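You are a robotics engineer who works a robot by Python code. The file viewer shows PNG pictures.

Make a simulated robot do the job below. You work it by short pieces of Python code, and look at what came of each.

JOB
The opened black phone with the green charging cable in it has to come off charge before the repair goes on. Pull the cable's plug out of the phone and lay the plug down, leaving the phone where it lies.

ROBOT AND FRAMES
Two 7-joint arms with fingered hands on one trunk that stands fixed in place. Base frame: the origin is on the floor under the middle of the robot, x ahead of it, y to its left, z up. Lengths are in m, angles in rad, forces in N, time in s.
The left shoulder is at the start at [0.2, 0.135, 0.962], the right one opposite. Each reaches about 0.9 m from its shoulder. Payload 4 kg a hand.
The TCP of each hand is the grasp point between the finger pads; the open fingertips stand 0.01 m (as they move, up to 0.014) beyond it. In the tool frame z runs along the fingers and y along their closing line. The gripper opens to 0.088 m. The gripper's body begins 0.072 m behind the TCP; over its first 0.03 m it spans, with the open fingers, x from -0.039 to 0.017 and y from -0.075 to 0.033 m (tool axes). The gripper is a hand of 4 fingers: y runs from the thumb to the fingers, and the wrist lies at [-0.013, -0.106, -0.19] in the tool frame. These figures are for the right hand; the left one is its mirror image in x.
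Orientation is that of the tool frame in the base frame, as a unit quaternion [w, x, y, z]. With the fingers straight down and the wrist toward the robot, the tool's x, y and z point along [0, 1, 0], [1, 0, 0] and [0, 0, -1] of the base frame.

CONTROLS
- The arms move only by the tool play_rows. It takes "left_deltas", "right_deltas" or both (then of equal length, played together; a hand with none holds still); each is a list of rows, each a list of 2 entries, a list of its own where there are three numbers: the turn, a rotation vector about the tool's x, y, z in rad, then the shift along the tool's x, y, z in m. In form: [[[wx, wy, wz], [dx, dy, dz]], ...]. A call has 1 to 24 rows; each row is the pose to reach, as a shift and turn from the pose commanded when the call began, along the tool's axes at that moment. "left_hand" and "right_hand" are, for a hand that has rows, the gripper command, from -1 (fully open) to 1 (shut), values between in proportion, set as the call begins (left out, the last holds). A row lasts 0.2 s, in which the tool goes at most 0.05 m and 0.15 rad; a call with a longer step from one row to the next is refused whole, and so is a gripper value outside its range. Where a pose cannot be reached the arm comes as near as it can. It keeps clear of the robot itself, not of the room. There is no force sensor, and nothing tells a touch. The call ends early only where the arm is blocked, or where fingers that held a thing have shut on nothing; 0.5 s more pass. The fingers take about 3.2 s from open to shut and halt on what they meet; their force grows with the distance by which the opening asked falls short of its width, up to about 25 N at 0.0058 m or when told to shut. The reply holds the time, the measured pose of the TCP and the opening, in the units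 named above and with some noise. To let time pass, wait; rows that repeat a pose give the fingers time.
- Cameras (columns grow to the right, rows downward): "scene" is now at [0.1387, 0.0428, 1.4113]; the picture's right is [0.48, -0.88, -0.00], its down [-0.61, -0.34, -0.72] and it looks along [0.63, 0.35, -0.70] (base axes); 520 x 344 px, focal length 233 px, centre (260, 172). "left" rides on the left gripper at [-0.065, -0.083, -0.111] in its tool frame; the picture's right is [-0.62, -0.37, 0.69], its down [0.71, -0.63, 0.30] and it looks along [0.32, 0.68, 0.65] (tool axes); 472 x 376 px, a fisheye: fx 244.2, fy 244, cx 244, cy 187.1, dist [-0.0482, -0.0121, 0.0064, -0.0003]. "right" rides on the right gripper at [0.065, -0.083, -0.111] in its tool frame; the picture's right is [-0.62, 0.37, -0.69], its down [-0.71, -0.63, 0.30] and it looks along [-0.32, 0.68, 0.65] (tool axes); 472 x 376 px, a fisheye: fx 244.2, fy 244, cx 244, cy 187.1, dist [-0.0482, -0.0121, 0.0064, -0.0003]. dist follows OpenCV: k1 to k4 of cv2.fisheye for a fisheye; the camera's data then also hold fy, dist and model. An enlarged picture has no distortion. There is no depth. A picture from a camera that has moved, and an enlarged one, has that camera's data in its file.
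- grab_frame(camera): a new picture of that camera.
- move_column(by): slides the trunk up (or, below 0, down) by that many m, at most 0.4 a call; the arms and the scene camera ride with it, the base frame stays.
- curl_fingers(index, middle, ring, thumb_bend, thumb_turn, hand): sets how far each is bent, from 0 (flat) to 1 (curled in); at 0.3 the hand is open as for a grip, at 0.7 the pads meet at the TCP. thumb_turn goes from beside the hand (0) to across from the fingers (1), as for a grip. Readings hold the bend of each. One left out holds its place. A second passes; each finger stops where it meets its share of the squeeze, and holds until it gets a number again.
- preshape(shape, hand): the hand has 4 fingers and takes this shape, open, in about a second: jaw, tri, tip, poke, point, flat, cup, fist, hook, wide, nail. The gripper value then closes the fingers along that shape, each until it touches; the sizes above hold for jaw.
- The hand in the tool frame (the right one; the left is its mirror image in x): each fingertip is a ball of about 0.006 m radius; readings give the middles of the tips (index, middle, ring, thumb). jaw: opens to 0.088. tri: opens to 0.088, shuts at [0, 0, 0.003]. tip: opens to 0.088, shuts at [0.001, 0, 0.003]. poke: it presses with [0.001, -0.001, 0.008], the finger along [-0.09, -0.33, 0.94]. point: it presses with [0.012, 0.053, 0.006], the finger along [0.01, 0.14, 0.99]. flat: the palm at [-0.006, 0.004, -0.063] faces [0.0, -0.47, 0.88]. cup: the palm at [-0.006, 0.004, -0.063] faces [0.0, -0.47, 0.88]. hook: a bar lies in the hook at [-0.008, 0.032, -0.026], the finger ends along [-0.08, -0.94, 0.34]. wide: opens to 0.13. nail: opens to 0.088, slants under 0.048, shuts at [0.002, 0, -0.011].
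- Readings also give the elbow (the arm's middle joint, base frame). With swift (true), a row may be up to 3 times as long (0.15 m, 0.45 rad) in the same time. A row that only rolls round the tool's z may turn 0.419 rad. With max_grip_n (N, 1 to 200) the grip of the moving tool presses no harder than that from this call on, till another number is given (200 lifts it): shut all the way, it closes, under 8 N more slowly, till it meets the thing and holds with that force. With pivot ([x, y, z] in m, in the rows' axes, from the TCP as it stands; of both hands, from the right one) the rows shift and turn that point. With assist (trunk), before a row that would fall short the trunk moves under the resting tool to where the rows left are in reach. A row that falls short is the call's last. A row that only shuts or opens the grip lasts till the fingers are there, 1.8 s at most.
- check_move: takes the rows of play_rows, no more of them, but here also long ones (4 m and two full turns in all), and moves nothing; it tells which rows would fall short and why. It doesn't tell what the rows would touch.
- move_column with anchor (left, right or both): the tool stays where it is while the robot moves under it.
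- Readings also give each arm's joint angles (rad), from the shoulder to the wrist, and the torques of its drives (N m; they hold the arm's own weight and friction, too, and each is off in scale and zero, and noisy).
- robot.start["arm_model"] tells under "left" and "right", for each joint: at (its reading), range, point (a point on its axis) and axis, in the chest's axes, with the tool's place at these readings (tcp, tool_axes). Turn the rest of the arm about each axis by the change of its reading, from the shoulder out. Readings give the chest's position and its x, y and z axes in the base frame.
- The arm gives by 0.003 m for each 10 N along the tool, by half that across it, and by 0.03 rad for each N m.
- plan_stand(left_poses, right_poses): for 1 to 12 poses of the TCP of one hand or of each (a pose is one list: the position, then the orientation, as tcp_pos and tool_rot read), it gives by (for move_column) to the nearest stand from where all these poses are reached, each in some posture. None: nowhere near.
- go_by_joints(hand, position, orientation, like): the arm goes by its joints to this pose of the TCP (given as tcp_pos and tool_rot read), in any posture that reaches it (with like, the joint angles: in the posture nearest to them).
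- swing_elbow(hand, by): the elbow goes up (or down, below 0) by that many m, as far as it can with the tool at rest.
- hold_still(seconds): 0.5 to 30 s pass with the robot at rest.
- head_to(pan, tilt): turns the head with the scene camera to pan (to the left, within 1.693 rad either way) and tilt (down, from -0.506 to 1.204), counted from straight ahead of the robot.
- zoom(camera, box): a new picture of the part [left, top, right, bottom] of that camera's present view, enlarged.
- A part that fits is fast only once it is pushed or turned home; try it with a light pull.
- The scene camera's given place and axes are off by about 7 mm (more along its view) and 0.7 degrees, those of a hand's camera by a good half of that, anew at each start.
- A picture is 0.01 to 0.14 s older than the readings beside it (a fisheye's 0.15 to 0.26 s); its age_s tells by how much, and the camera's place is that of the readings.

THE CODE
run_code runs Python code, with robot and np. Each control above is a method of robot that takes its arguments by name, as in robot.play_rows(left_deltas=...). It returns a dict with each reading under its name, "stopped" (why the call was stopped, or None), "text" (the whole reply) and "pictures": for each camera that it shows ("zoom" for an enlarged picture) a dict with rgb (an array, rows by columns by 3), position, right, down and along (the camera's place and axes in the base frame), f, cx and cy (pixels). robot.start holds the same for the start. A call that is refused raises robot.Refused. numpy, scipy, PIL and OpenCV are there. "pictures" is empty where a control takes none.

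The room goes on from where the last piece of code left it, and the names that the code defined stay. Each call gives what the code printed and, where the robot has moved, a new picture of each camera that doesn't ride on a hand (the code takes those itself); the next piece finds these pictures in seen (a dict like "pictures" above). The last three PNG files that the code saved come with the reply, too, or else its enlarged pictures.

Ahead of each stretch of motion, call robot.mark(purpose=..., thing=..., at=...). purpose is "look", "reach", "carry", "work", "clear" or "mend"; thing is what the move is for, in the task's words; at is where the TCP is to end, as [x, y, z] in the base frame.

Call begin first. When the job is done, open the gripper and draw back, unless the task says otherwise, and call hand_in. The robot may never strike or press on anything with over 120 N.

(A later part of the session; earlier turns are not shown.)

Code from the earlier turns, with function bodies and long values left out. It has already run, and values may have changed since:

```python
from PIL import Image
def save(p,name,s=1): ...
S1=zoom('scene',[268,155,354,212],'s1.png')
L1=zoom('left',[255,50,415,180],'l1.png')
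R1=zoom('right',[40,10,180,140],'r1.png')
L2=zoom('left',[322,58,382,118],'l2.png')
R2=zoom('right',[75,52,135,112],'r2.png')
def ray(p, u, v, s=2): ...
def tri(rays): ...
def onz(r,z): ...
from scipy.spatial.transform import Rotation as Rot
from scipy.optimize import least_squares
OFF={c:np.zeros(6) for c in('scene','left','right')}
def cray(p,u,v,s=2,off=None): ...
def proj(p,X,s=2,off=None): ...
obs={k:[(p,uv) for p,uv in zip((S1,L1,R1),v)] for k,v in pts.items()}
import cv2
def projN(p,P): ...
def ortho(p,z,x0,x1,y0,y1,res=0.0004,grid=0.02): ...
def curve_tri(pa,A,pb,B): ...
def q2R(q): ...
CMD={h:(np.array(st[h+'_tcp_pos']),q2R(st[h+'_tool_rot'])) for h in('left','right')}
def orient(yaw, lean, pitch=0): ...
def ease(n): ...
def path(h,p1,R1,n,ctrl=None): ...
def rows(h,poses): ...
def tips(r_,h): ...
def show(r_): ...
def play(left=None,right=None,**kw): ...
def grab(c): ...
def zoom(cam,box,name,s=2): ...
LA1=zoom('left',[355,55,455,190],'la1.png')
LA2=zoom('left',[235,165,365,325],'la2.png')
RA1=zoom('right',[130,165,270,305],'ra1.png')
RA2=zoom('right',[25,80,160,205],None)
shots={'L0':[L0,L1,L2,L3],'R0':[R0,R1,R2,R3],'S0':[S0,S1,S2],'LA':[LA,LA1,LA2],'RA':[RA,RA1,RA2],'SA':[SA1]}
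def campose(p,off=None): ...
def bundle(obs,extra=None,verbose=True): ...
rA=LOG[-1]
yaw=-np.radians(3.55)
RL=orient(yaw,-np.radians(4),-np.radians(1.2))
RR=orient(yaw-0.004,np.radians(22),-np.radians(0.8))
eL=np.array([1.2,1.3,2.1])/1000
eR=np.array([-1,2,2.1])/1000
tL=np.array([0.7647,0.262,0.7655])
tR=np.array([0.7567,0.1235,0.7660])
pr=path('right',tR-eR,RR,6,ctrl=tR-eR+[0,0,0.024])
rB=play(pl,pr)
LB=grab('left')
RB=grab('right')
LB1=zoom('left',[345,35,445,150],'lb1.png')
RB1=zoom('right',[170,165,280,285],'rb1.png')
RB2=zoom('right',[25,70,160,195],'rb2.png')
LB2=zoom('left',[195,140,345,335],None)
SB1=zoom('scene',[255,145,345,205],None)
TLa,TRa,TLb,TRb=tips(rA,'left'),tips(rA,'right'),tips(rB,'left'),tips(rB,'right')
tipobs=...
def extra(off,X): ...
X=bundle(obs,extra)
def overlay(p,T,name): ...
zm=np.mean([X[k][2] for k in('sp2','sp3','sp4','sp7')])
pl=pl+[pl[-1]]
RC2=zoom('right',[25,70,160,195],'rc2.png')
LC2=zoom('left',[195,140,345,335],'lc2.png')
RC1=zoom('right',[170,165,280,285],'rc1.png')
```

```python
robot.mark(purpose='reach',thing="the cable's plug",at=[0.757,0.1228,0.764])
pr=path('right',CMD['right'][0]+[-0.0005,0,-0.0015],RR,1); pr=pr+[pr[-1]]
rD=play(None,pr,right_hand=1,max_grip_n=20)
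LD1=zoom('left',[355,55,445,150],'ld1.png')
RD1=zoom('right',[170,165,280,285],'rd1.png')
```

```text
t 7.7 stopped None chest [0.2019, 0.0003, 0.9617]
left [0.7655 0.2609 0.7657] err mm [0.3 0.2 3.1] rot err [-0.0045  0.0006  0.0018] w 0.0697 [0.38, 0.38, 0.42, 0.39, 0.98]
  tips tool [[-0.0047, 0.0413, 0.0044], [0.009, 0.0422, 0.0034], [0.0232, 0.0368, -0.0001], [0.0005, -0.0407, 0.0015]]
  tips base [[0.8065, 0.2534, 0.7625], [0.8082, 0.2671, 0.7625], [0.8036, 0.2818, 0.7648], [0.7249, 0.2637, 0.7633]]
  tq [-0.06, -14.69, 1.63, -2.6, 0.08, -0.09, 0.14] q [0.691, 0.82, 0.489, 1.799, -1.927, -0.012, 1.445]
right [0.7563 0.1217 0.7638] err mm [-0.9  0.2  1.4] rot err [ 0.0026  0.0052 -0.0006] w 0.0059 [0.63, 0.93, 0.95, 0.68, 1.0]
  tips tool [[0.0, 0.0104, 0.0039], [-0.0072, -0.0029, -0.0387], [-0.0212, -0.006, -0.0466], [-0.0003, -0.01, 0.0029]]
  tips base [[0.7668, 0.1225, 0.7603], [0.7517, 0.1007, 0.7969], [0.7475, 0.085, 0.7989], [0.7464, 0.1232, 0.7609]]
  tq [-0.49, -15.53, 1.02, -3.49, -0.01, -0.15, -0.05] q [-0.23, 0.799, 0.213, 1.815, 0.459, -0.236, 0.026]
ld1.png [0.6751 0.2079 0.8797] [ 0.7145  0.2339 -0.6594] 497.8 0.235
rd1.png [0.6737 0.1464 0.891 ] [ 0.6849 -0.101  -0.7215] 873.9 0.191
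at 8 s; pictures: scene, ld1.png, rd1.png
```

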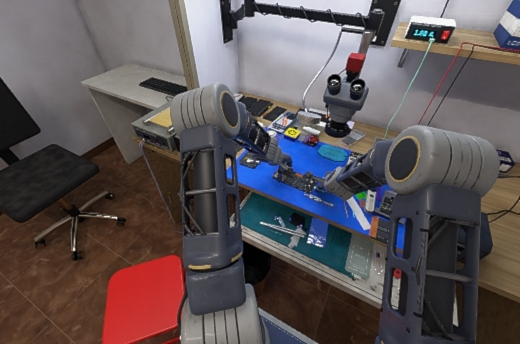

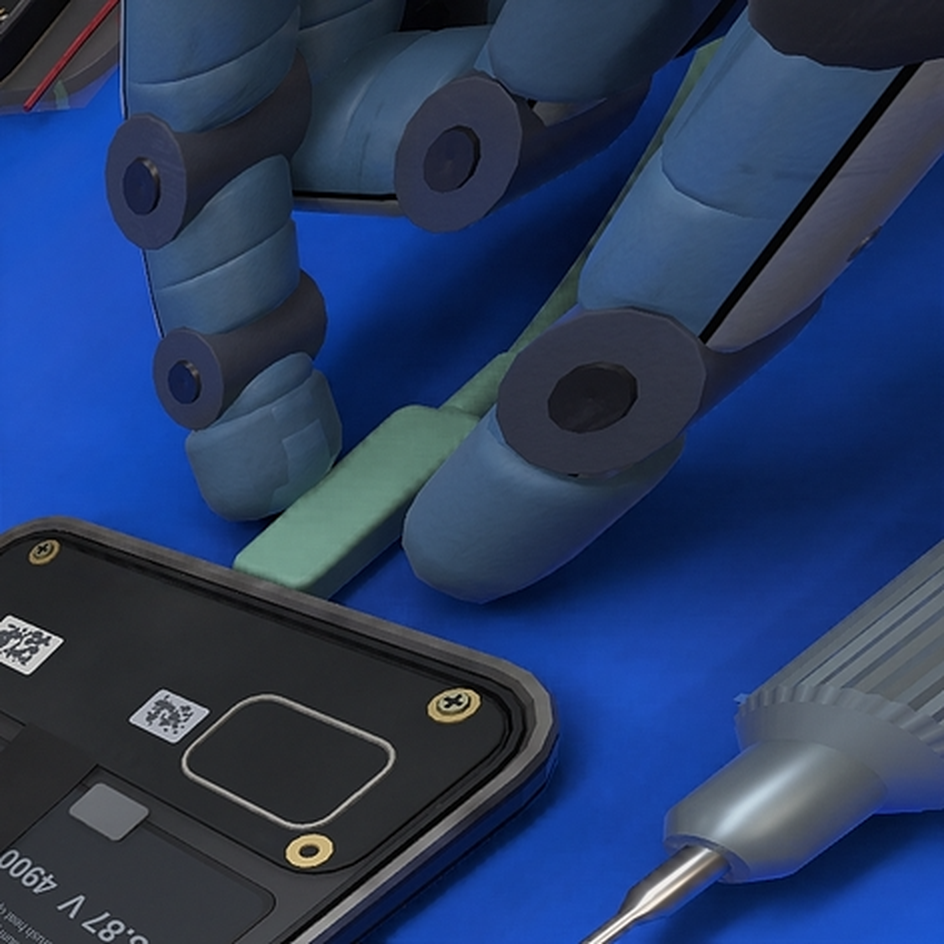

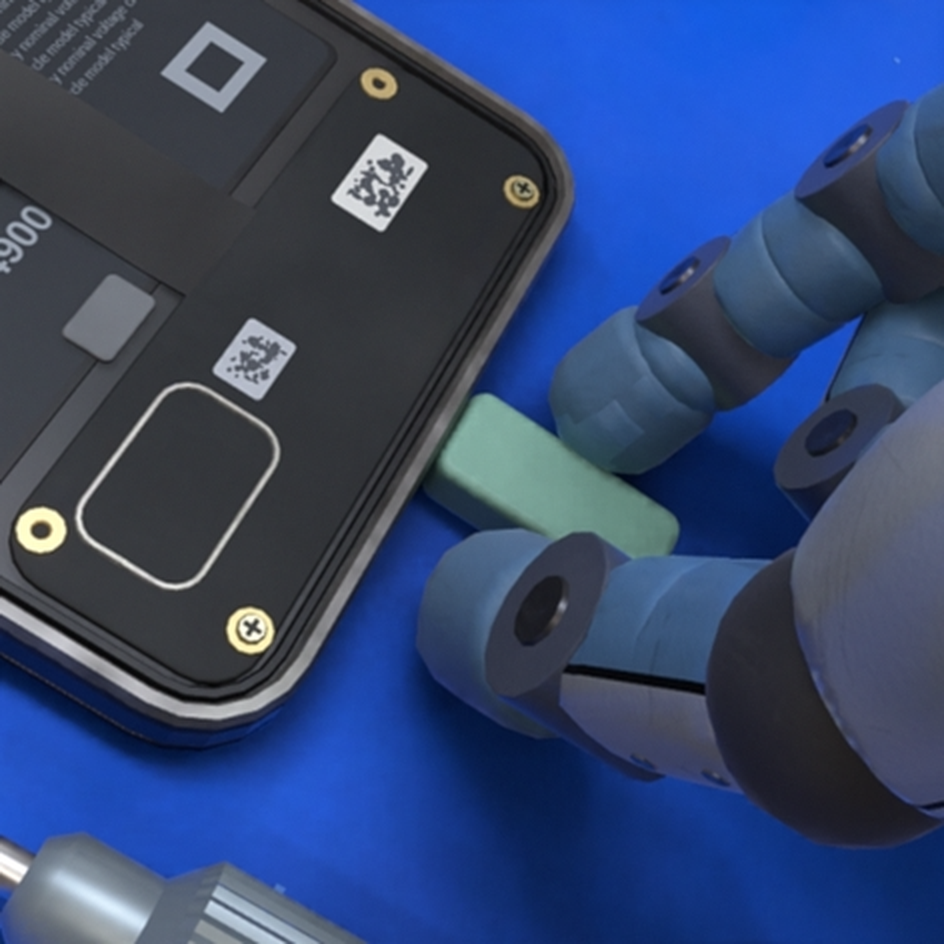

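```python
u=np.array([np.sin(np.radians(3.3)),np.cos(np.radians(3.3)),0])
tgt=CMD['right'][0]-0.020*u+[0,0,0.0003]
robot.mark(purpose='work',thing="pull the cable's plug out of the phone",at=(tgt+[0,0,0.0014]).tolist())
rE=play(None,path('right',tgt,RR,7))
LE1=zoom('left',[355,45,450,150],'le1.png')
RE1=zoom('right',[160,155,280,285],'re1.png')
SE=zoom('scene',[270,10,470,200],'se.png')
```

```text
t 9.6 stopped None chest [0.2019, 0.0002, 0.9616]
left [0.7649 0.2597 0.7649] err mm [-0.3 -1.   2.3] rot err [-0.0032 -0.0009  0.0004] w 0.0696 [0.38, 0.38, 0.42, 0.39, 0.98]
  tips tool [[-0.0056, 0.0396, 0.0039], [0.009, 0.0422, 0.0034], [0.0232, 0.0368, -0.0001], [0.0005, -0.0407, 0.0015]]
  tips base [[0.8041, 0.2514, 0.7623], [0.8076, 0.2658, 0.7618], [0.8031, 0.2805, 0.7641], [0.7243, 0.2626, 0.7625]]
  tq [0.48, -14.58, 1.42, -2.74, 0.06, 0.08, 0.08] q [0.689, 0.819, 0.489, 1.799, -1.927, -0.012, 1.445]
right [0.7548 0.1013 0.7635] err mm [-1.2487 -0.2332  0.8   ] rot err [ 0.0026  0.0052 -0.0006] w 0.0036 [0.71, 1.0, 1.0, 0.73, 1.0]
  tips tool [[0.0011, 0.0055, 0.0018], [-0.0073, -0.0019, -0.0491], [-0.0215, -0.0035, -0.0552], [0.0013, -0.0015, 0.0007]]
  tips base [[0.7604, 0.1026, 0.7623], [0.7509, 0.0763, 0.8062], [0.7482, 0.0609, 0.8065], [0.7534, 0.1029, 0.7633]]
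  tq [-0.45, -16.41, 0.9, -4.08, 0.05, -0.39, -0.03] q [-0.155, 0.792, 0.258, 1.847, 0.403, -0.25, 0.031]
le1.png [0.6749 0.2064 0.881 ] [ 0.714   0.2312 -0.6609] 428.3 0.237
re1.png [0.6719 0.1264 0.8907] [ 0.6853 -0.0998 -0.7214] 799.6 0.192
se.png [0.1392 0.0429 1.4113] [ 0.6278  0.3473 -0.6966] 421.6 0.047
at 10 s; pictures: scene, le1.png, re1.png, se.png
```

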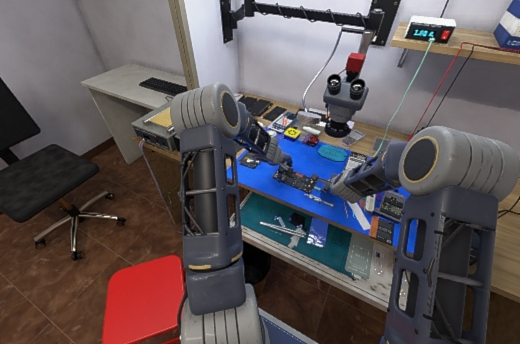

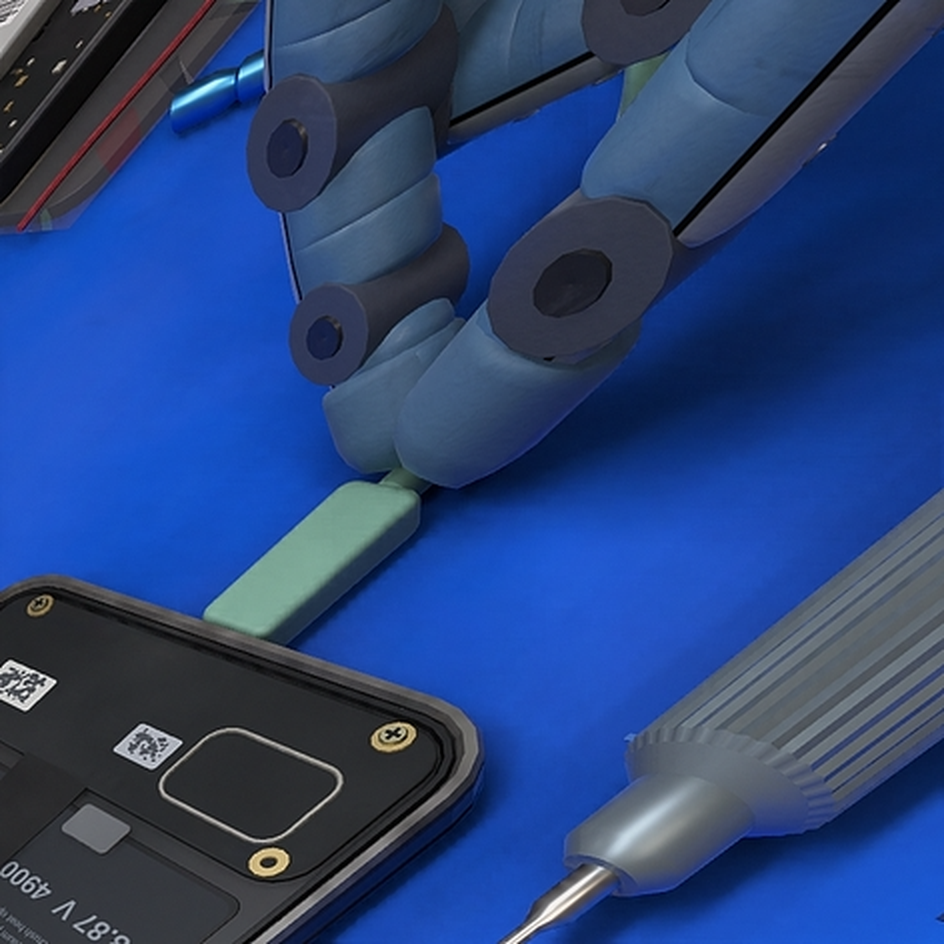

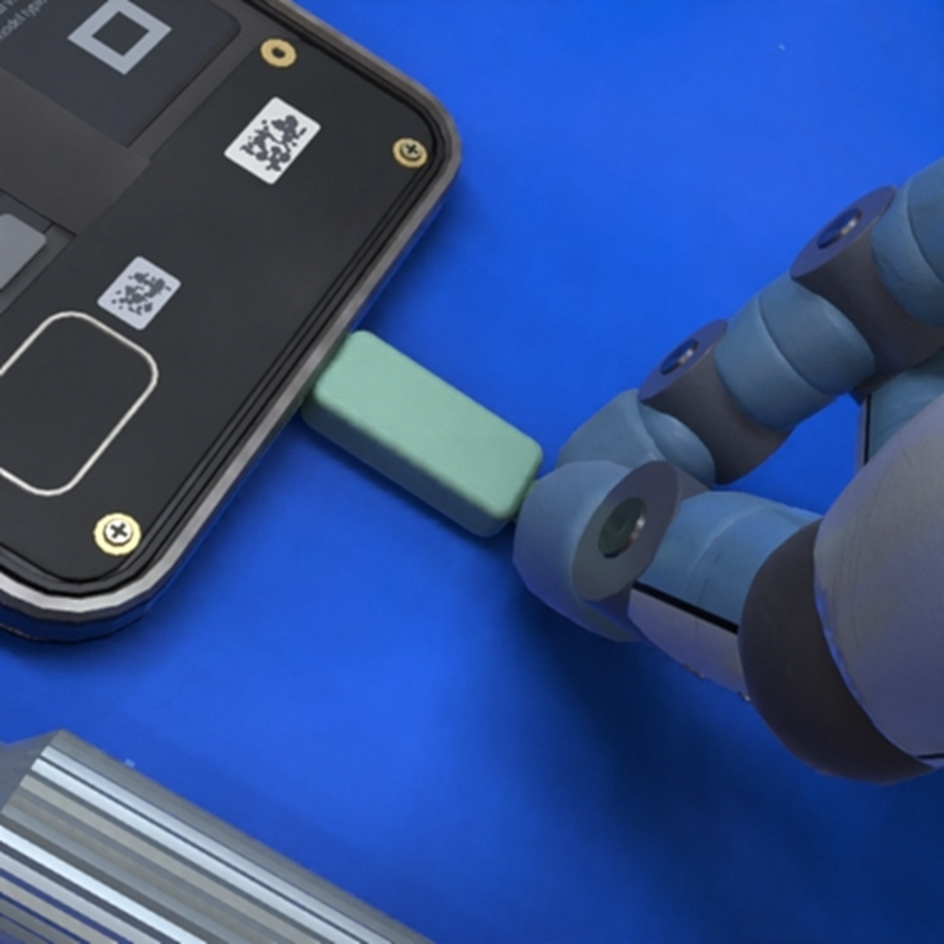

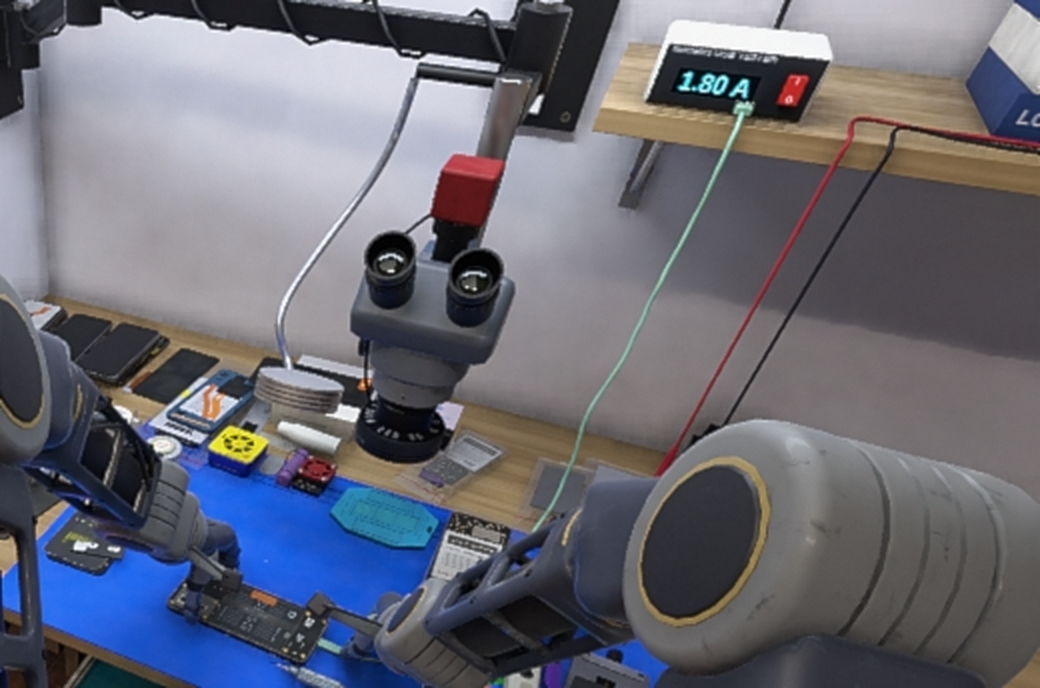

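```python
for p in (LD1,LE1,LC2): p['shot']='LB'
for p in (RD1,RE1,RC1,RC2): p['shot']='RB'
def intool(r_,P,h='right'): return q2R(r_[h+'_tool_rot']).inv().apply(P-np.array(r_[h+'_tcp_pos']))
for nm,r_,pl_,pr_,th,ix in(('B',rB,LB1,RB1,((575,493),(513,698)),((135,474),(702,233))),('D',rD,LD1,RD1,((593,398),(542,610)),((183,381),(680,272))),('E',rE,LE1,RE1,((573,285),(622,527)),((324,336),(680,355)))):
    a=tri([cray(pl_,*th[0]),cray(pr_,*th[1])]); b=tri([cray(pl_,*ix[0]),cray(pr_,*ix[1])])
    print(nm,'thumb hub',intool(r_,a[0]),a[1],'index hub',intool(r_,b[0]),b[1], r_['right_fingertips'][3],r_['right_fingertips'][0])
print('screws E',tri([cray(LE1,39,604),cray(RE1,410,151)]),tri([cray(LE1,393,736),cray(RE1,117,532)]))
print('screws D',tri([cray(LD1,42,552),cray(RD1,521,190)]),tri([cray(LD1,453,704),cray(RD1,251,629)]))
print('screws B',tri([cray(LB1,57,633),cray(RB1,520,200)]),tri([cray(LB1,381,757),cray(RB1,247,633)]))
# plug top rear corners
print('far rear',tri([cray(L2,412,405),cray(R2,684,613),cray(S1,638,405),cray(LA1,447,502),cray(RB1,676,525)]))
print('near rear',tri([cray(L2,463,428),cray(R2,640,628),cray(S1,627,421),cray(LA1,512,521),cray(RB1,640,598)]))
print('relief end',tri([cray(L2,489,376),cray(R2,693,670),cray(S1,657,430),cray(LB1,434,478),cray(RB1,729,615)]))
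LE2=zoom('left',[375,75,420,120],None); RE2=zoom('right',[190,195,250,255],None); LE2['shot']='LB'; RE2['shot']='RB'
overlay(LE2,tips(rE,'right')[[0,3]],'a.png'); overlay(RE2,tips(rE,'right')[[0,3]],'b.png'); overlay(LD1,tips(rD,'right')[[0,3]],'c.png')
print(rE['text'])
```

```text
B thumb hub [ 0.0078 -0.0314 -0.016 ] [0.1, 0.1] index hub [ 0.0083  0.0226 -0.0102] [0.1, 0.1] [0.0001, -0.021, 0.0024] [0.0, 0.0177, 0.0033]
D thumb hub [ 0.0072 -0.0233 -0.0133] [1.6, 1.6] index hub [ 0.0064  0.0191 -0.0073] [1.2, 1.2] [-0.0003, -0.01, 0.0029] [0.0, 0.0104, 0.0039]
E thumb hub [ 0.0106 -0.0149 -0.0172] [0.9, 0.9] index hub [ 0.0097  0.0099 -0.0109] [0.8, 0.8] [0.0013, -0.0015, 0.0007] [0.0011, 0.0055, 0.0018]
screws E (array([0.7823, 0.1394, 0.7637]), [0.6, 0.6]) (array([0.7275, 0.1424, 0.7633]), [0.7, 0.7])
screws D (array([0.7871, 0.1397, 0.7586]), [1.2, 1.2]) (array([0.7301, 0.1428, 0.759 ]), [1.3, 1.3])
screws B (array([0.7864, 0.141 , 0.7615]), [0.0, 0.0]) (array([0.7303, 0.1444, 0.762 ]), [0.0, 0.0])
far rear (array([0.7609, 0.1129, 0.7611]), [0.2, 0.1, 0.3, 0.1, 0.1])
near rear (array([0.752 , 0.1134, 0.7608]), [0.9, 0.3, 1.1, 0.1, 0.4])
relief end (array([0.7561, 0.1048, 0.7586]), [0.4, 0.5, 0.3, 0.1, 0.7])
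None [0.6749 0.2064 0.881 ] [ 0.714   0.2312 -0.6609] 1125.7 0.237
None [0.6719 0.1264 0.8907] [ 0.6853 -0.0998 -0.7214] 1760.8 0.192
t: 9.6
left_tcp_pos: [0.7649, 0.2597, 0.7649]
left_tool_rot: [0.033, 0.728, 0.684, -0.019]
left_width: 0.0696
left_shape: jaw
left_bend: [0.38, 0.38, 0.42, 0.39, 0.98]
left_fingertips: [[-0.0056, 0.0396, 0.0039], [0.009, 0.0422, 0.0034], [0.0232, 0.0368, -0.0001], [0.0005, -0.0407, 0.0015]]
left_joint angles: [0.689, 0.819, 0.489, 1.799, -1.927, -0.012, 1.445]
left_joint torques: [0.48, -14.58, 1.42, -2.74, 0.06, 0.08, 0.08]
left_elbow: [0.4299, 0.3037, 1.1826]
right_tcp_pos: [0.7548, 0.1013, 0.7635]
right_tool_rot: [-0.128, 0.716, 0.671, 0.143]
right_width: 0.0036
right_shape: tip
right_bend: [0.71, 1.0, 1.0, 0.73, 1.0]
right_fingertips: [[0.0011, 0.0055, 0.0018], [-0.0073, -0.0019, -0.0491], [-0.0215, -0.0035, -0.0552], [0.0013, -0.0015, 0.0007]]
right_joint angles: [-0.155, 0.792, 0.258, 1.847, 0.403, -0.25, 0.031]
right_joint torques: [-0.45, -16.41, 0.9, -4.08, 0.05, -0.39, -0.03]
right_elbow: [0.477, -0.0847, 1.1909]
right joints allow a turn about the tool's z of: [0.349, -3.665]
trunk travel left (down, up): [-0.417, 0.353]
chest position: [0.2019, 0.0002, 0.9616]
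chest axes: [[1.0, -0.0001, -0.0016], [0.0001, 1.0, -0.0003], [0.0016, 0.0003, 1.0]]
head pan, tilt: [0.504, 0.77]
at 10 s; pictures: a.png, b.png, c.png
```

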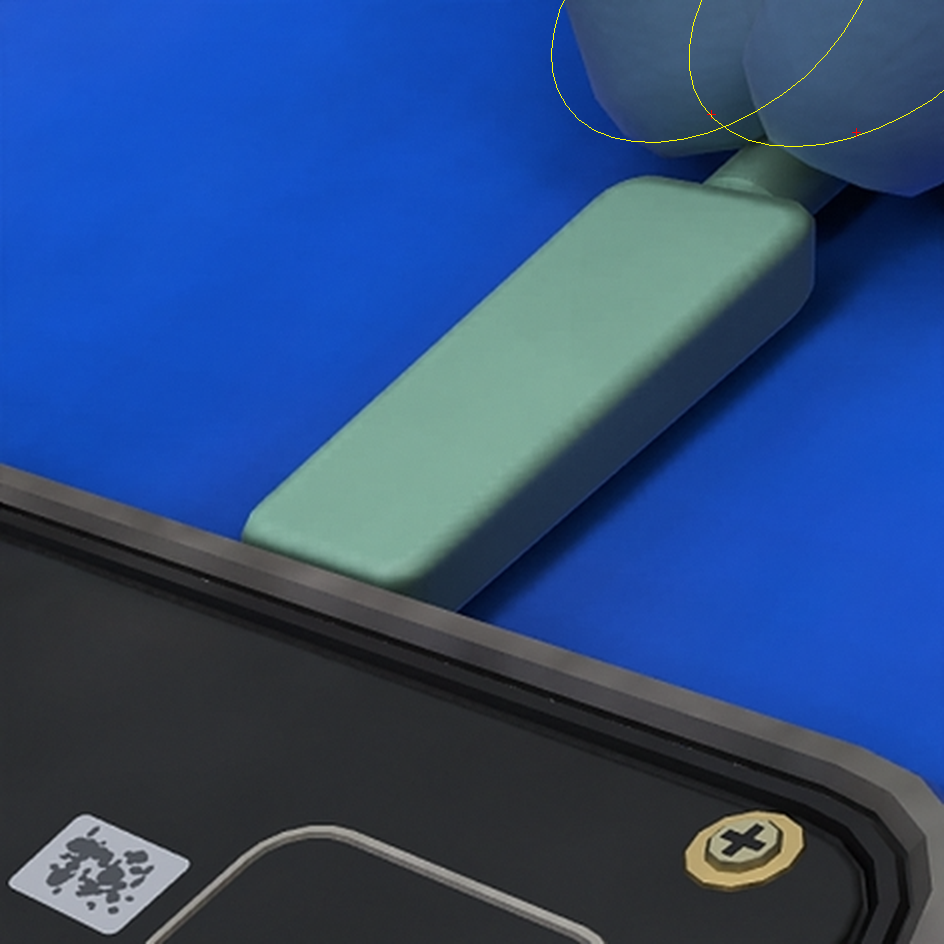

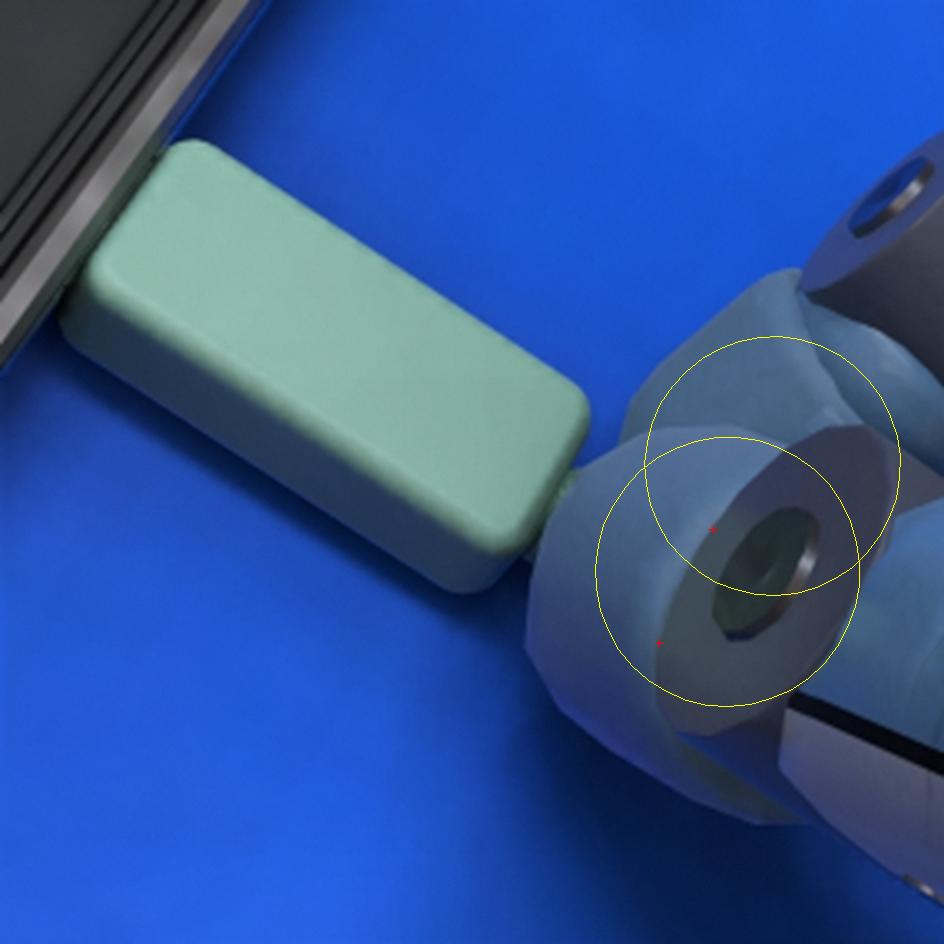

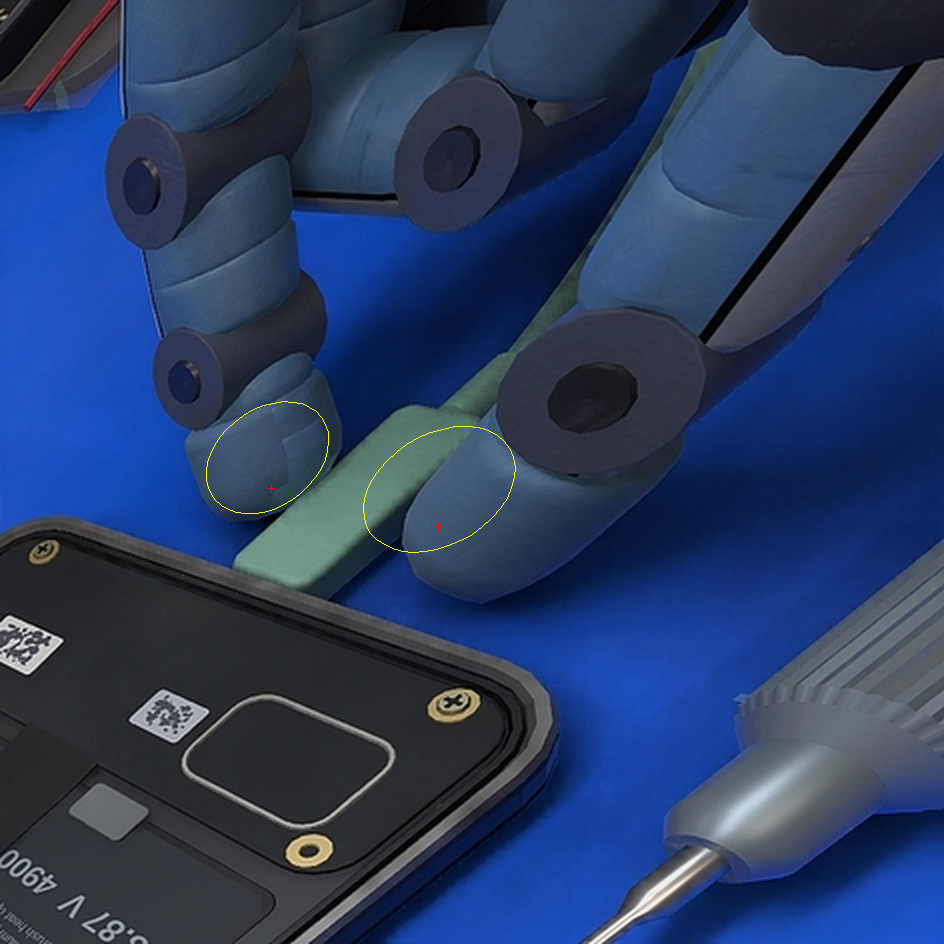

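```python
RR2=orient(yaw-0.002,np.radians(13),-np.radians(0.3))
tgt=np.array([0.7568,0.1225,0.792])
pr=[CMD['right']]+path('right',tgt,RR2,5,ctrl=CMD['right'][0]+[0,0.002,0.022])
c=robot.check_move(right_deltas=rows('right',pr+[(np.array([0.7565,0.127,0.749]),RR2)])); print(c['text'])
if c['text'].startswith('every row'):
    robot.mark(purpose='mend',thing="the cable's plug (grip it anew after the slip)",at=tgt.tolist())
    rF=play(None,pr,right_hand=0.45)
    rF2=robot.preshape(shape='nail',hand='right'); show(rF2); print(rF2['text'][-400:])
    LF=zoom('left',[330,10,465,150],'lf.png'); SF=zoom('scene',[255,135,355,205],'sf.png')
```

```text
every row is in reach
right fingertips at the last pose, as now bent (base frame): [[0.76, 0.128, 0.749], [0.752, 0.109, 0.796], [0.749, 0.095, 0.799], [0.753, 0.129, 0.75]]
t 12.0 stopped None chest [0.2019, 0.0003, 0.9617]
left [0.7649 0.2597 0.765 ] err mm [-0.3 -1.   2.4] rot err [-0.0032 -0.0009  0.0004] w 0.0696 [0.38, 0.38, 0.42, 0.39, 0.98]
  tips tool [[-0.0056, 0.0396, 0.0039], [0.009, 0.0422, 0.0034], [0.0232, 0.0368, -0.0001], [-0.0005, -0.0407, 0.0024]]
  tips base [[0.8041, 0.2514, 0.7624], [0.8076, 0.2658, 0.7619], [0.8031, 0.2805, 0.7642], [0.7243, 0.2615, 0.7617]]
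  tq [0.65, -15.51, 1.93, -3.05, 0.19, -0.09, 0.13] q [0.688, 0.819, 0.485, 1.799, -1.925, -0.014, 1.447]
right [0.755  0.1227 0.7924] err mm [-1.8  0.2  0.4] rot err [0.0031 0.0009 0.0008] w 0.0251 [0.58, 0.93, 0.95, 0.59, 1.0]
  tips tool [[-0.0001, 0.0186, 0.0032], [-0.0075, -0.0026, -0.04], [-0.021, -0.0063, -0.0452], [-0.0002, -0.0195, 0.0027]]
  tips base [[0.7736, 0.1222, 0.7893], [0.7512, 0.1065, 0.8296], [0.7466, 0.0924, 0.8316], [0.7356, 0.1243, 0.7896]]
  tq [-0.46, -16.34, -1.37, -4.31, -0.01, -0.52, 0.08] q [-0.606, 0.737, -0.229, 1.763, 0.642, -0.016, -0.019]
t 12.9 stopped None chest [0.2019, 0.0004, 0.9617]
left [0.7649 0.2596 0.7651] err mm [-0.3 -1.1  2.5] rot err [-0.0032 -0.0009  0.0019] w 0.0696 [0.39, 0.38, 0.42, 0.39, 0.98]
  tips tool [[-0.0056, 0.0396, 0.0039], [0.009, 0.0422, 0.0034], [0.0232, 0.0368, -0.0001], [-0.0005, -0.0407, 0.0024]]
  tips base [[0.8041, 0.2514, 0.7625], [0.8076, 0.2658, 0.762], [0.803, 0.2805, 0.7643], [0.7243, 0.2614, 0.7618]]
  tq [0.49, -15.3, 2.05, -3.38, 0.12, -0.04, 0.09] q [0.686, 0.817, 0.482, 1.799, -1.925, -0.016, 1.447]
right [0.7549 0.1224 0.7921] err mm [-1.9 -0.1  0.1] rot err [0.0031 0.0009 0.0008] w 0.0846 [0.31, 0.93, 0.95, 0.33, 0.98]
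  tips tool [[-0.0003, 0.0472, 0.0033], [-0.0075, -0.0026, -0.04], [-0.021, -0.0063, -0.0452], [0.0005, -0.0489, 0.0017]]
  tips base [[0.802, 0.1199, 0.789], [0.7511, 0.1062, 0.8293], [0.7465, 0.0921, 0.8313], [0.7062, 0.1264, 0.7904]]
  tq [-0.07, -16.15, -1.28, -4.61, 0.01, -0.51, 0.05] q [-0.606, 0.737, -0.229, 1.765, 0.642, -0.017, -0.019]
0005, -0.0489, 0.0017]]
right_joint angles: [-0.606, 0.737, -0.229, 1.765, 0.642, -0.017, -0.019]
right_joint torques: [-0.07, -16.15, -1.28, -4.61, 0.01, -0.51, 0.05]
right_elbow: [0.4246, 0.0093, 1.2036]
trunk travel left (down, up): [-0.417, 0.353]
chest position: [0.2019, 0.0004, 0.9617]
chest axes: [[1.0, 0.0, -0.0016], [0.0, 1.0, -0.0004], [0.0016, 0.0004, 1.0]]
head pan, tilt: [0.504, 0.77]
lf.png [0.6751 0.2063 0.8813] [ 0.7133  0.2316 -0.6615] 238.0 0.223
sf.png [0.1392 0.0432 1.4113] [ 0.6278  0.3473 -0.6966] 1144.3 0.033
at 13 s; pictures: scene, lf.png, sf.png
```

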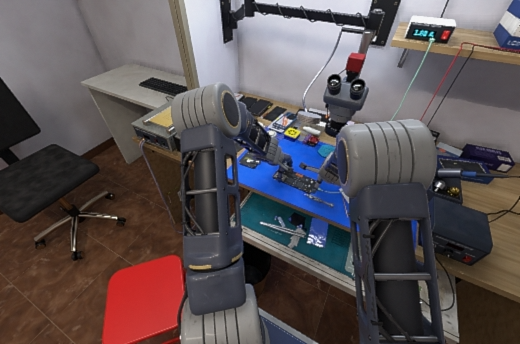

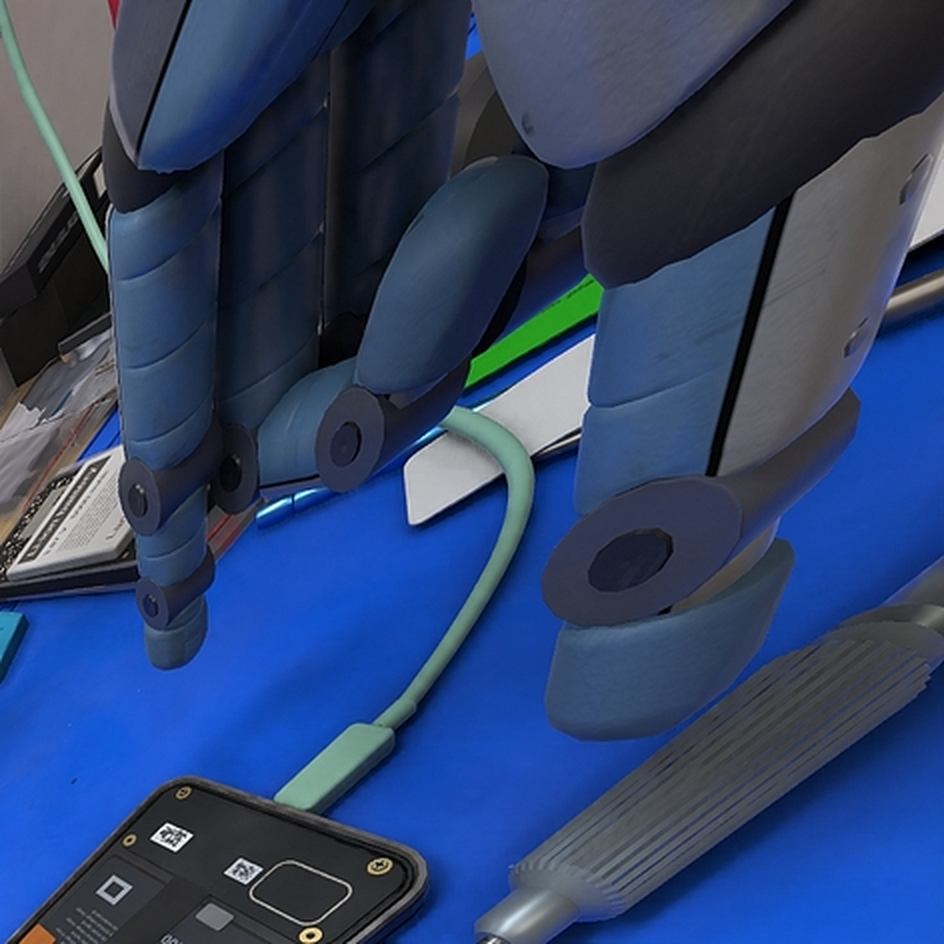

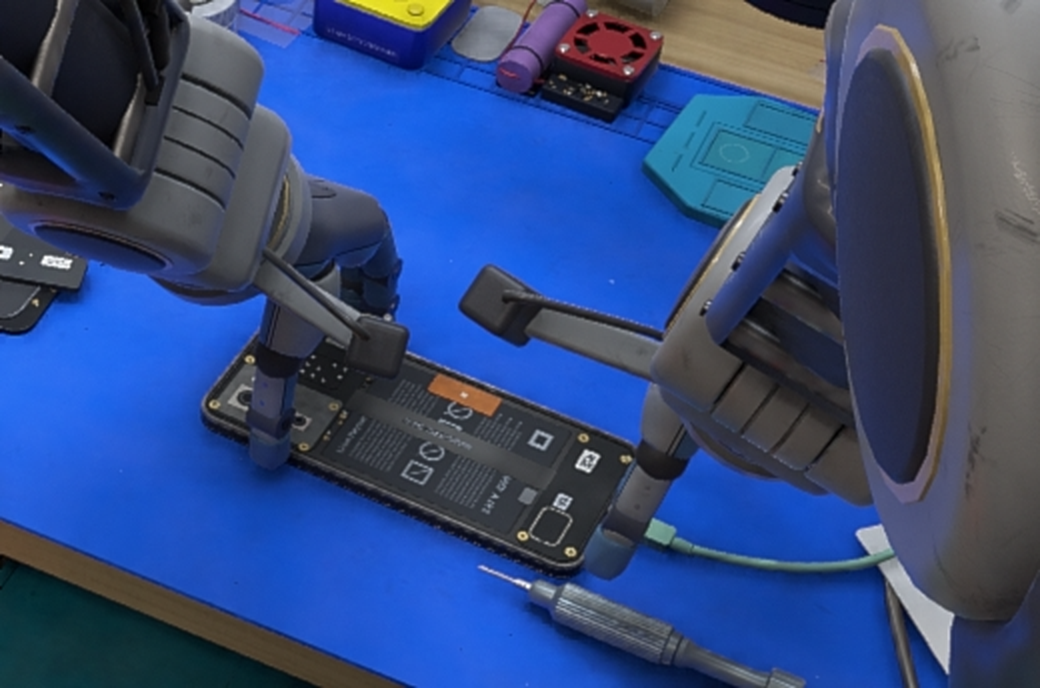

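```python
SF['shot']='SA'
for k,uv in {'br_far':(626,458),'br_near':(570,552),'b2_far':(583,438),'b2_near':(523,536),'top_near':(215,403),'m_near':(304,446),'sd_tip':(479,567),'sp6':(469,297),'sp5':(611,281)}.items():
    print(k,(onz(cray(SF,*uv),X[k][2])-X[k])*1000)
robot.mark(purpose='reach',thing="the cable's plug",at=[0.756,0.124,0.755])
p0=CMD['right'][0]; tgt=np.array([0.7568,0.1232,0.7665])
pr=[(p0+(tgt-p0)*s,RR2) for s in [0.01,0.03,0.06,0.10,0.16,0.24,0.36,0.52,0.70,0.86,0.96,1.0]]
rG=play(None,pr,right_hand=0.5)
LG=zoom('left',[355,45,450,150],'lg.png'); RG=zoom('right',[160,155,290,295],'rg.png')
```

```text
br_far [-0.6237 -0.6682  0.    ]
br_near [-1.3531 -1.1517  0.    ]
b2_far [-1.4492 -0.5957  0.    ]
b2_near [-1.2817 -1.4311  0.    ]
top_near [-1.6648 -1.1951  0.    ]
m_near [-1.7715 -1.1371  0.    ]
sd_tip [-0.2228 -0.2179  0.    ]
sp6 [-2.2743 -0.7652  0.    ]
sp5 [-0.1914  0.2971  0.    ]
t 17.1 stopped None chest [0.2019, 0.0004, 0.9617]
left [0.765  0.2596 0.7652] err mm [-0.2 -1.1  2.6] rot err [-0.0032 -0.0009  0.0019] w 0.0696 [0.39, 0.38, 0.42, 0.39, 0.98]
  tips tool [[-0.0056, 0.0396, 0.0039], [0.009, 0.0422, 0.0034], [0.0232, 0.0368, -0.0001], [-0.0005, -0.0407, 0.0024]]
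  tips base [[0.8042, 0.2514, 0.7626], [0.8077, 0.2658, 0.7621], [0.8031, 0.2805, 0.7644], [0.7244, 0.2614, 0.7619]]
  tq [0.4, -15.08, 2.15, -3.08, 0.08, -0.04, 0.09] q [0.684, 0.817, 0.482, 1.799, -1.925, -0.016, 1.447]
right [0.7552 0.1242 0.7676] err mm [-1.6  1.   1.1] rot err [0.0031 0.0009 0.0008] w 0.0221 [0.71, 0.93, 0.95, 0.5, 1.0]
  tips tool [[0.0016, 0.0175, -0.0113], [-0.0063, -0.0028, -0.039], [-0.021, -0.0063, -0.0452], [0.0008, -0.0173, -0.0115]]
  tips base [[0.7726, 0.1221, 0.779], [0.7513, 0.1094, 0.8041], [0.7468, 0.0939, 0.8068], [0.7378, 0.1235, 0.7789]]
  tq [0.22, -16.41, -0.79, -4.24, -0.04, -0.58, 0.02] q [-0.562, 0.785, -0.166, 1.758, 0.628, -0.075, -0.017]
lg.png [0.6752 0.2062 0.8813] [ 0.7132  0.2318 -0.6615] 428.3 0.209
rg.png [0.6744 0.1677 0.8898] [ 0.6744 -0.2107 -0.7076] 732.3 0.198
at 17 s; pictures: scene, lg.png, rg.png
```

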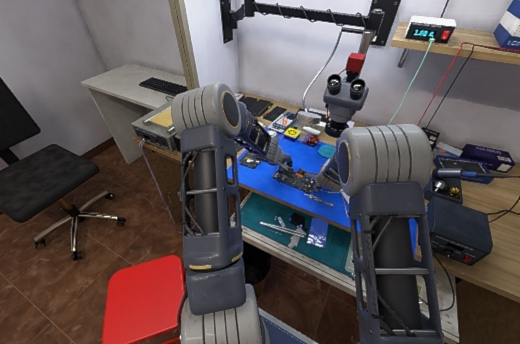

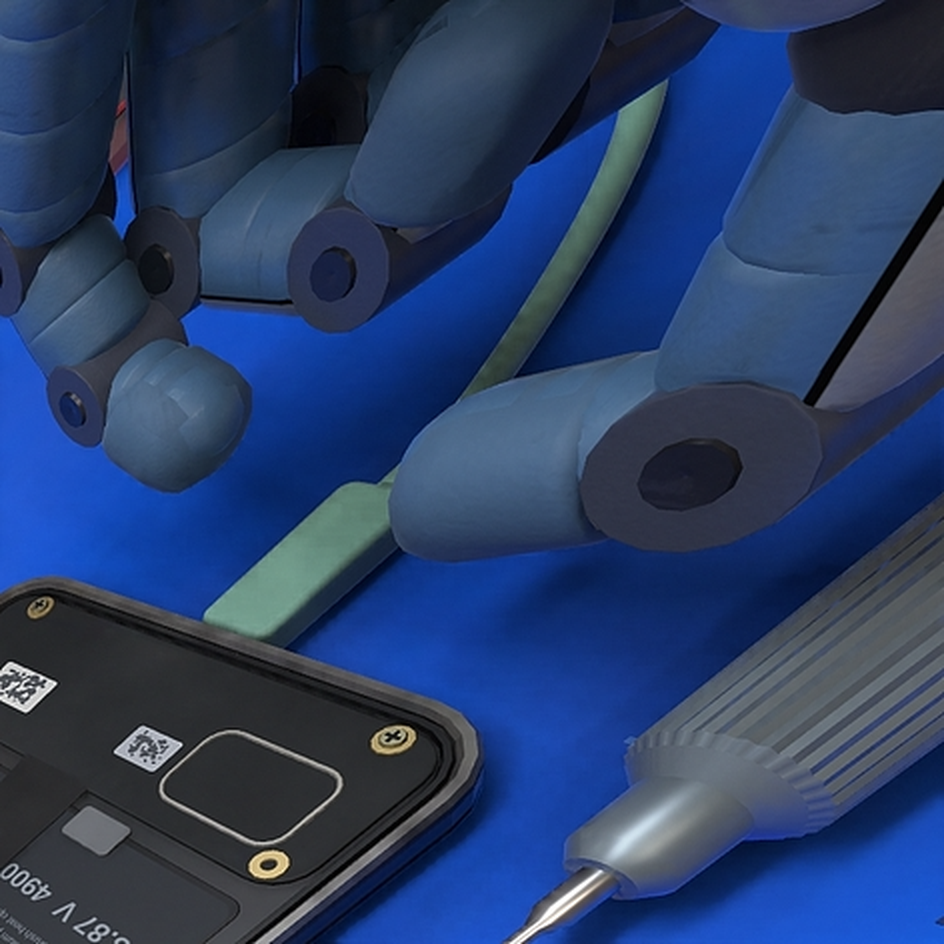

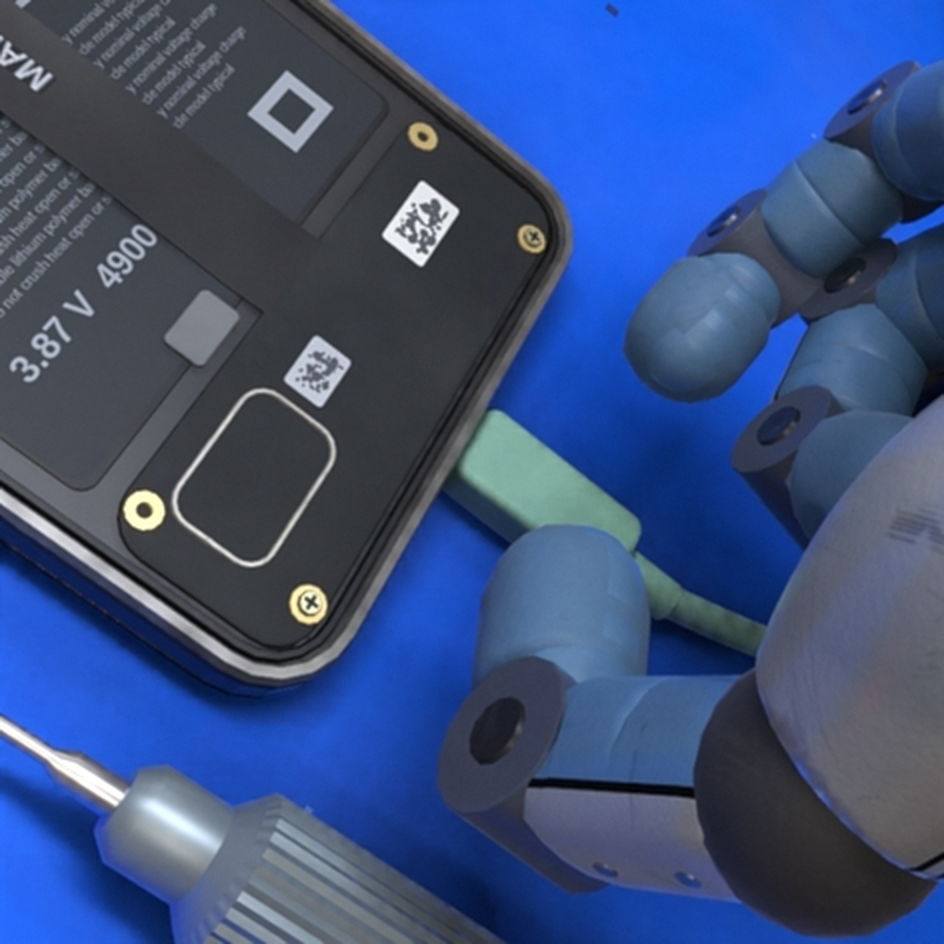

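```python
LG['shot']='LG'; RG['shot']='RG'; OFF['LG']=OFF['LB'].copy(); OFF['RG']=OFF['RB'].copy()
def phoneX(k,d): 
    c=np.array([0.758,0.14,0.762]); return c+Rot.from_euler('z',d[2]).apply(X[k]-c)+[d[0],d[1],0]
ob=[(LG,'br_far',(39,607)),(LG,'br_near',(393,739)),(LG,'b2_near',(268,864)),(RG,'br_far',(531,238)),(RG,'br_near',(308,605)),(RG,'b2_near',(144,511)),(RG,'b2_far',(423,136)),
(SF,'br_near',(570,552)),(SF,'b2_near',(523,536)),(SF,'top_near',(215,403)),(SF,'m_near',(304,446))]
fx=[(LG,'sp7',(631,741)),(RG,'sp7',(306,809)),(RG,'sp4',(612,10))]
def res(x):
    off=dict(OFF); off['LG']=x[:6]; off['RG']=x[6:12]; s=np.r_[[.0007]*3,[.002]*3]
    return np.concatenate([x[:6]/s/1.5,x[6:12]/s*1.5]+[proj(p,phoneX(k,x[12:]),2,off)-uv for p,k,uv in ob]+[proj(p,X[k],2,off)-uv for p,k,uv in fx])
s=least_squares(res,np.zeros(15),x_scale=0.001); print(s.x,np.abs(s.fun).max()); OFF['LG']=s.x[:6]; OFF['RG']=s.x[6:12]; dP=s.x[12:]
th=tri([cray(LG,690,478),cray(RG,497,731)]); ix=tri([cray(LG,73,409),cray(RG,728,218)]); md=tri([cray(LG,331,274),cray(RG,778,425)]); mp=tri([cray(LG,152,268),cray(RG,845,275)])
for nm,a in(('thumb',th),('index',ix),('mid dip',md),('mid pip',mp)): print(nm,a,intool(rG,a[0]))
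# screwdriver axis
print('sd tip',X['sd_tip'],'collar',tri([cray(L2,492,768),cray(R2,168,484),cray(S1,461,480),cray(LA1,712,880),cray(RA1,218,846)]))
print('sd end',tri([cray(L1,751,260),cray(S1,768,609),cray(R1,720,903)]))
a=X['sd_tip']; b=tri([cray(L1,751,260),cray(S1,768,609),cray(R1,720,903)])[0]; ax=(b-a)/np.linalg.norm(b-a)
for p,uv in((R2,(380,631)),(R2,(320,705)),(L2,(680,500)),(L2,(780,590)),(LG,(800,620)),(RG,(400,882))):
    o,d=cray(p,*uv); n=np.cross(d,ax); n/=np.linalg.norm(n); print('radius',(o-a)@n)
print('plug',phoneX('br_far',dP),phoneX('br_near',dP))
overlay(LG,tips(rG,'right')[[0,3]],'a.png'); overlay(RG,tips(rG,'right')[[0,3]],'b.png')
Image.fromarray(ortho(RG,0.7612,0.69,0.82,0.07,0.18,0.000125,0.01)).save('o1.png')
```

```text
[-0.0004  0.001   0.0003  0.0002 -0.0022 -0.0013  0.0002 -0.0008 -0.002   0.0021 -0.0001 -0.0006 -0.0009 -0.0012  0.0083] 4.21638613744441
thumb (array([0.7169, 0.1298, 0.788 ]), [0.1, 0.1]) [ 0.0078 -0.0385 -0.0193]
index (array([0.7837, 0.1265, 0.786 ]), [0.4, 0.4]) [ 0.0082  0.0284 -0.0168]
mid dip (array([0.7552, 0.1176, 0.7955]), [0.0, 0.0]) [-0.0001  0.0006 -0.0287]
mid pip (array([0.7796, 0.1147, 0.7946]), [0.1, 0.1]) [-0.0017  0.025  -0.028 ]
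sd tip [0.7056 0.1706 0.7625] collar (array([0.7046, 0.1502, 0.7636]), [0.2, 0.4, 0.4, 0.4, 0.4])
sd end (array([0.7001, 0.056 , 0.7644]), [0.3, 0.4, 0.4])
radius -0.007699833223337767
radius 0.00635289153132667
radius -0.007669113530803509
radius 0.008413826334113913
radius -0.007139931034832557
radius -0.0073880338795990225
plug [0.785  0.1401 0.762 ] [0.7293 0.143  0.7621]
at 17 s; pictures: a.png, b.png, o1.png
```

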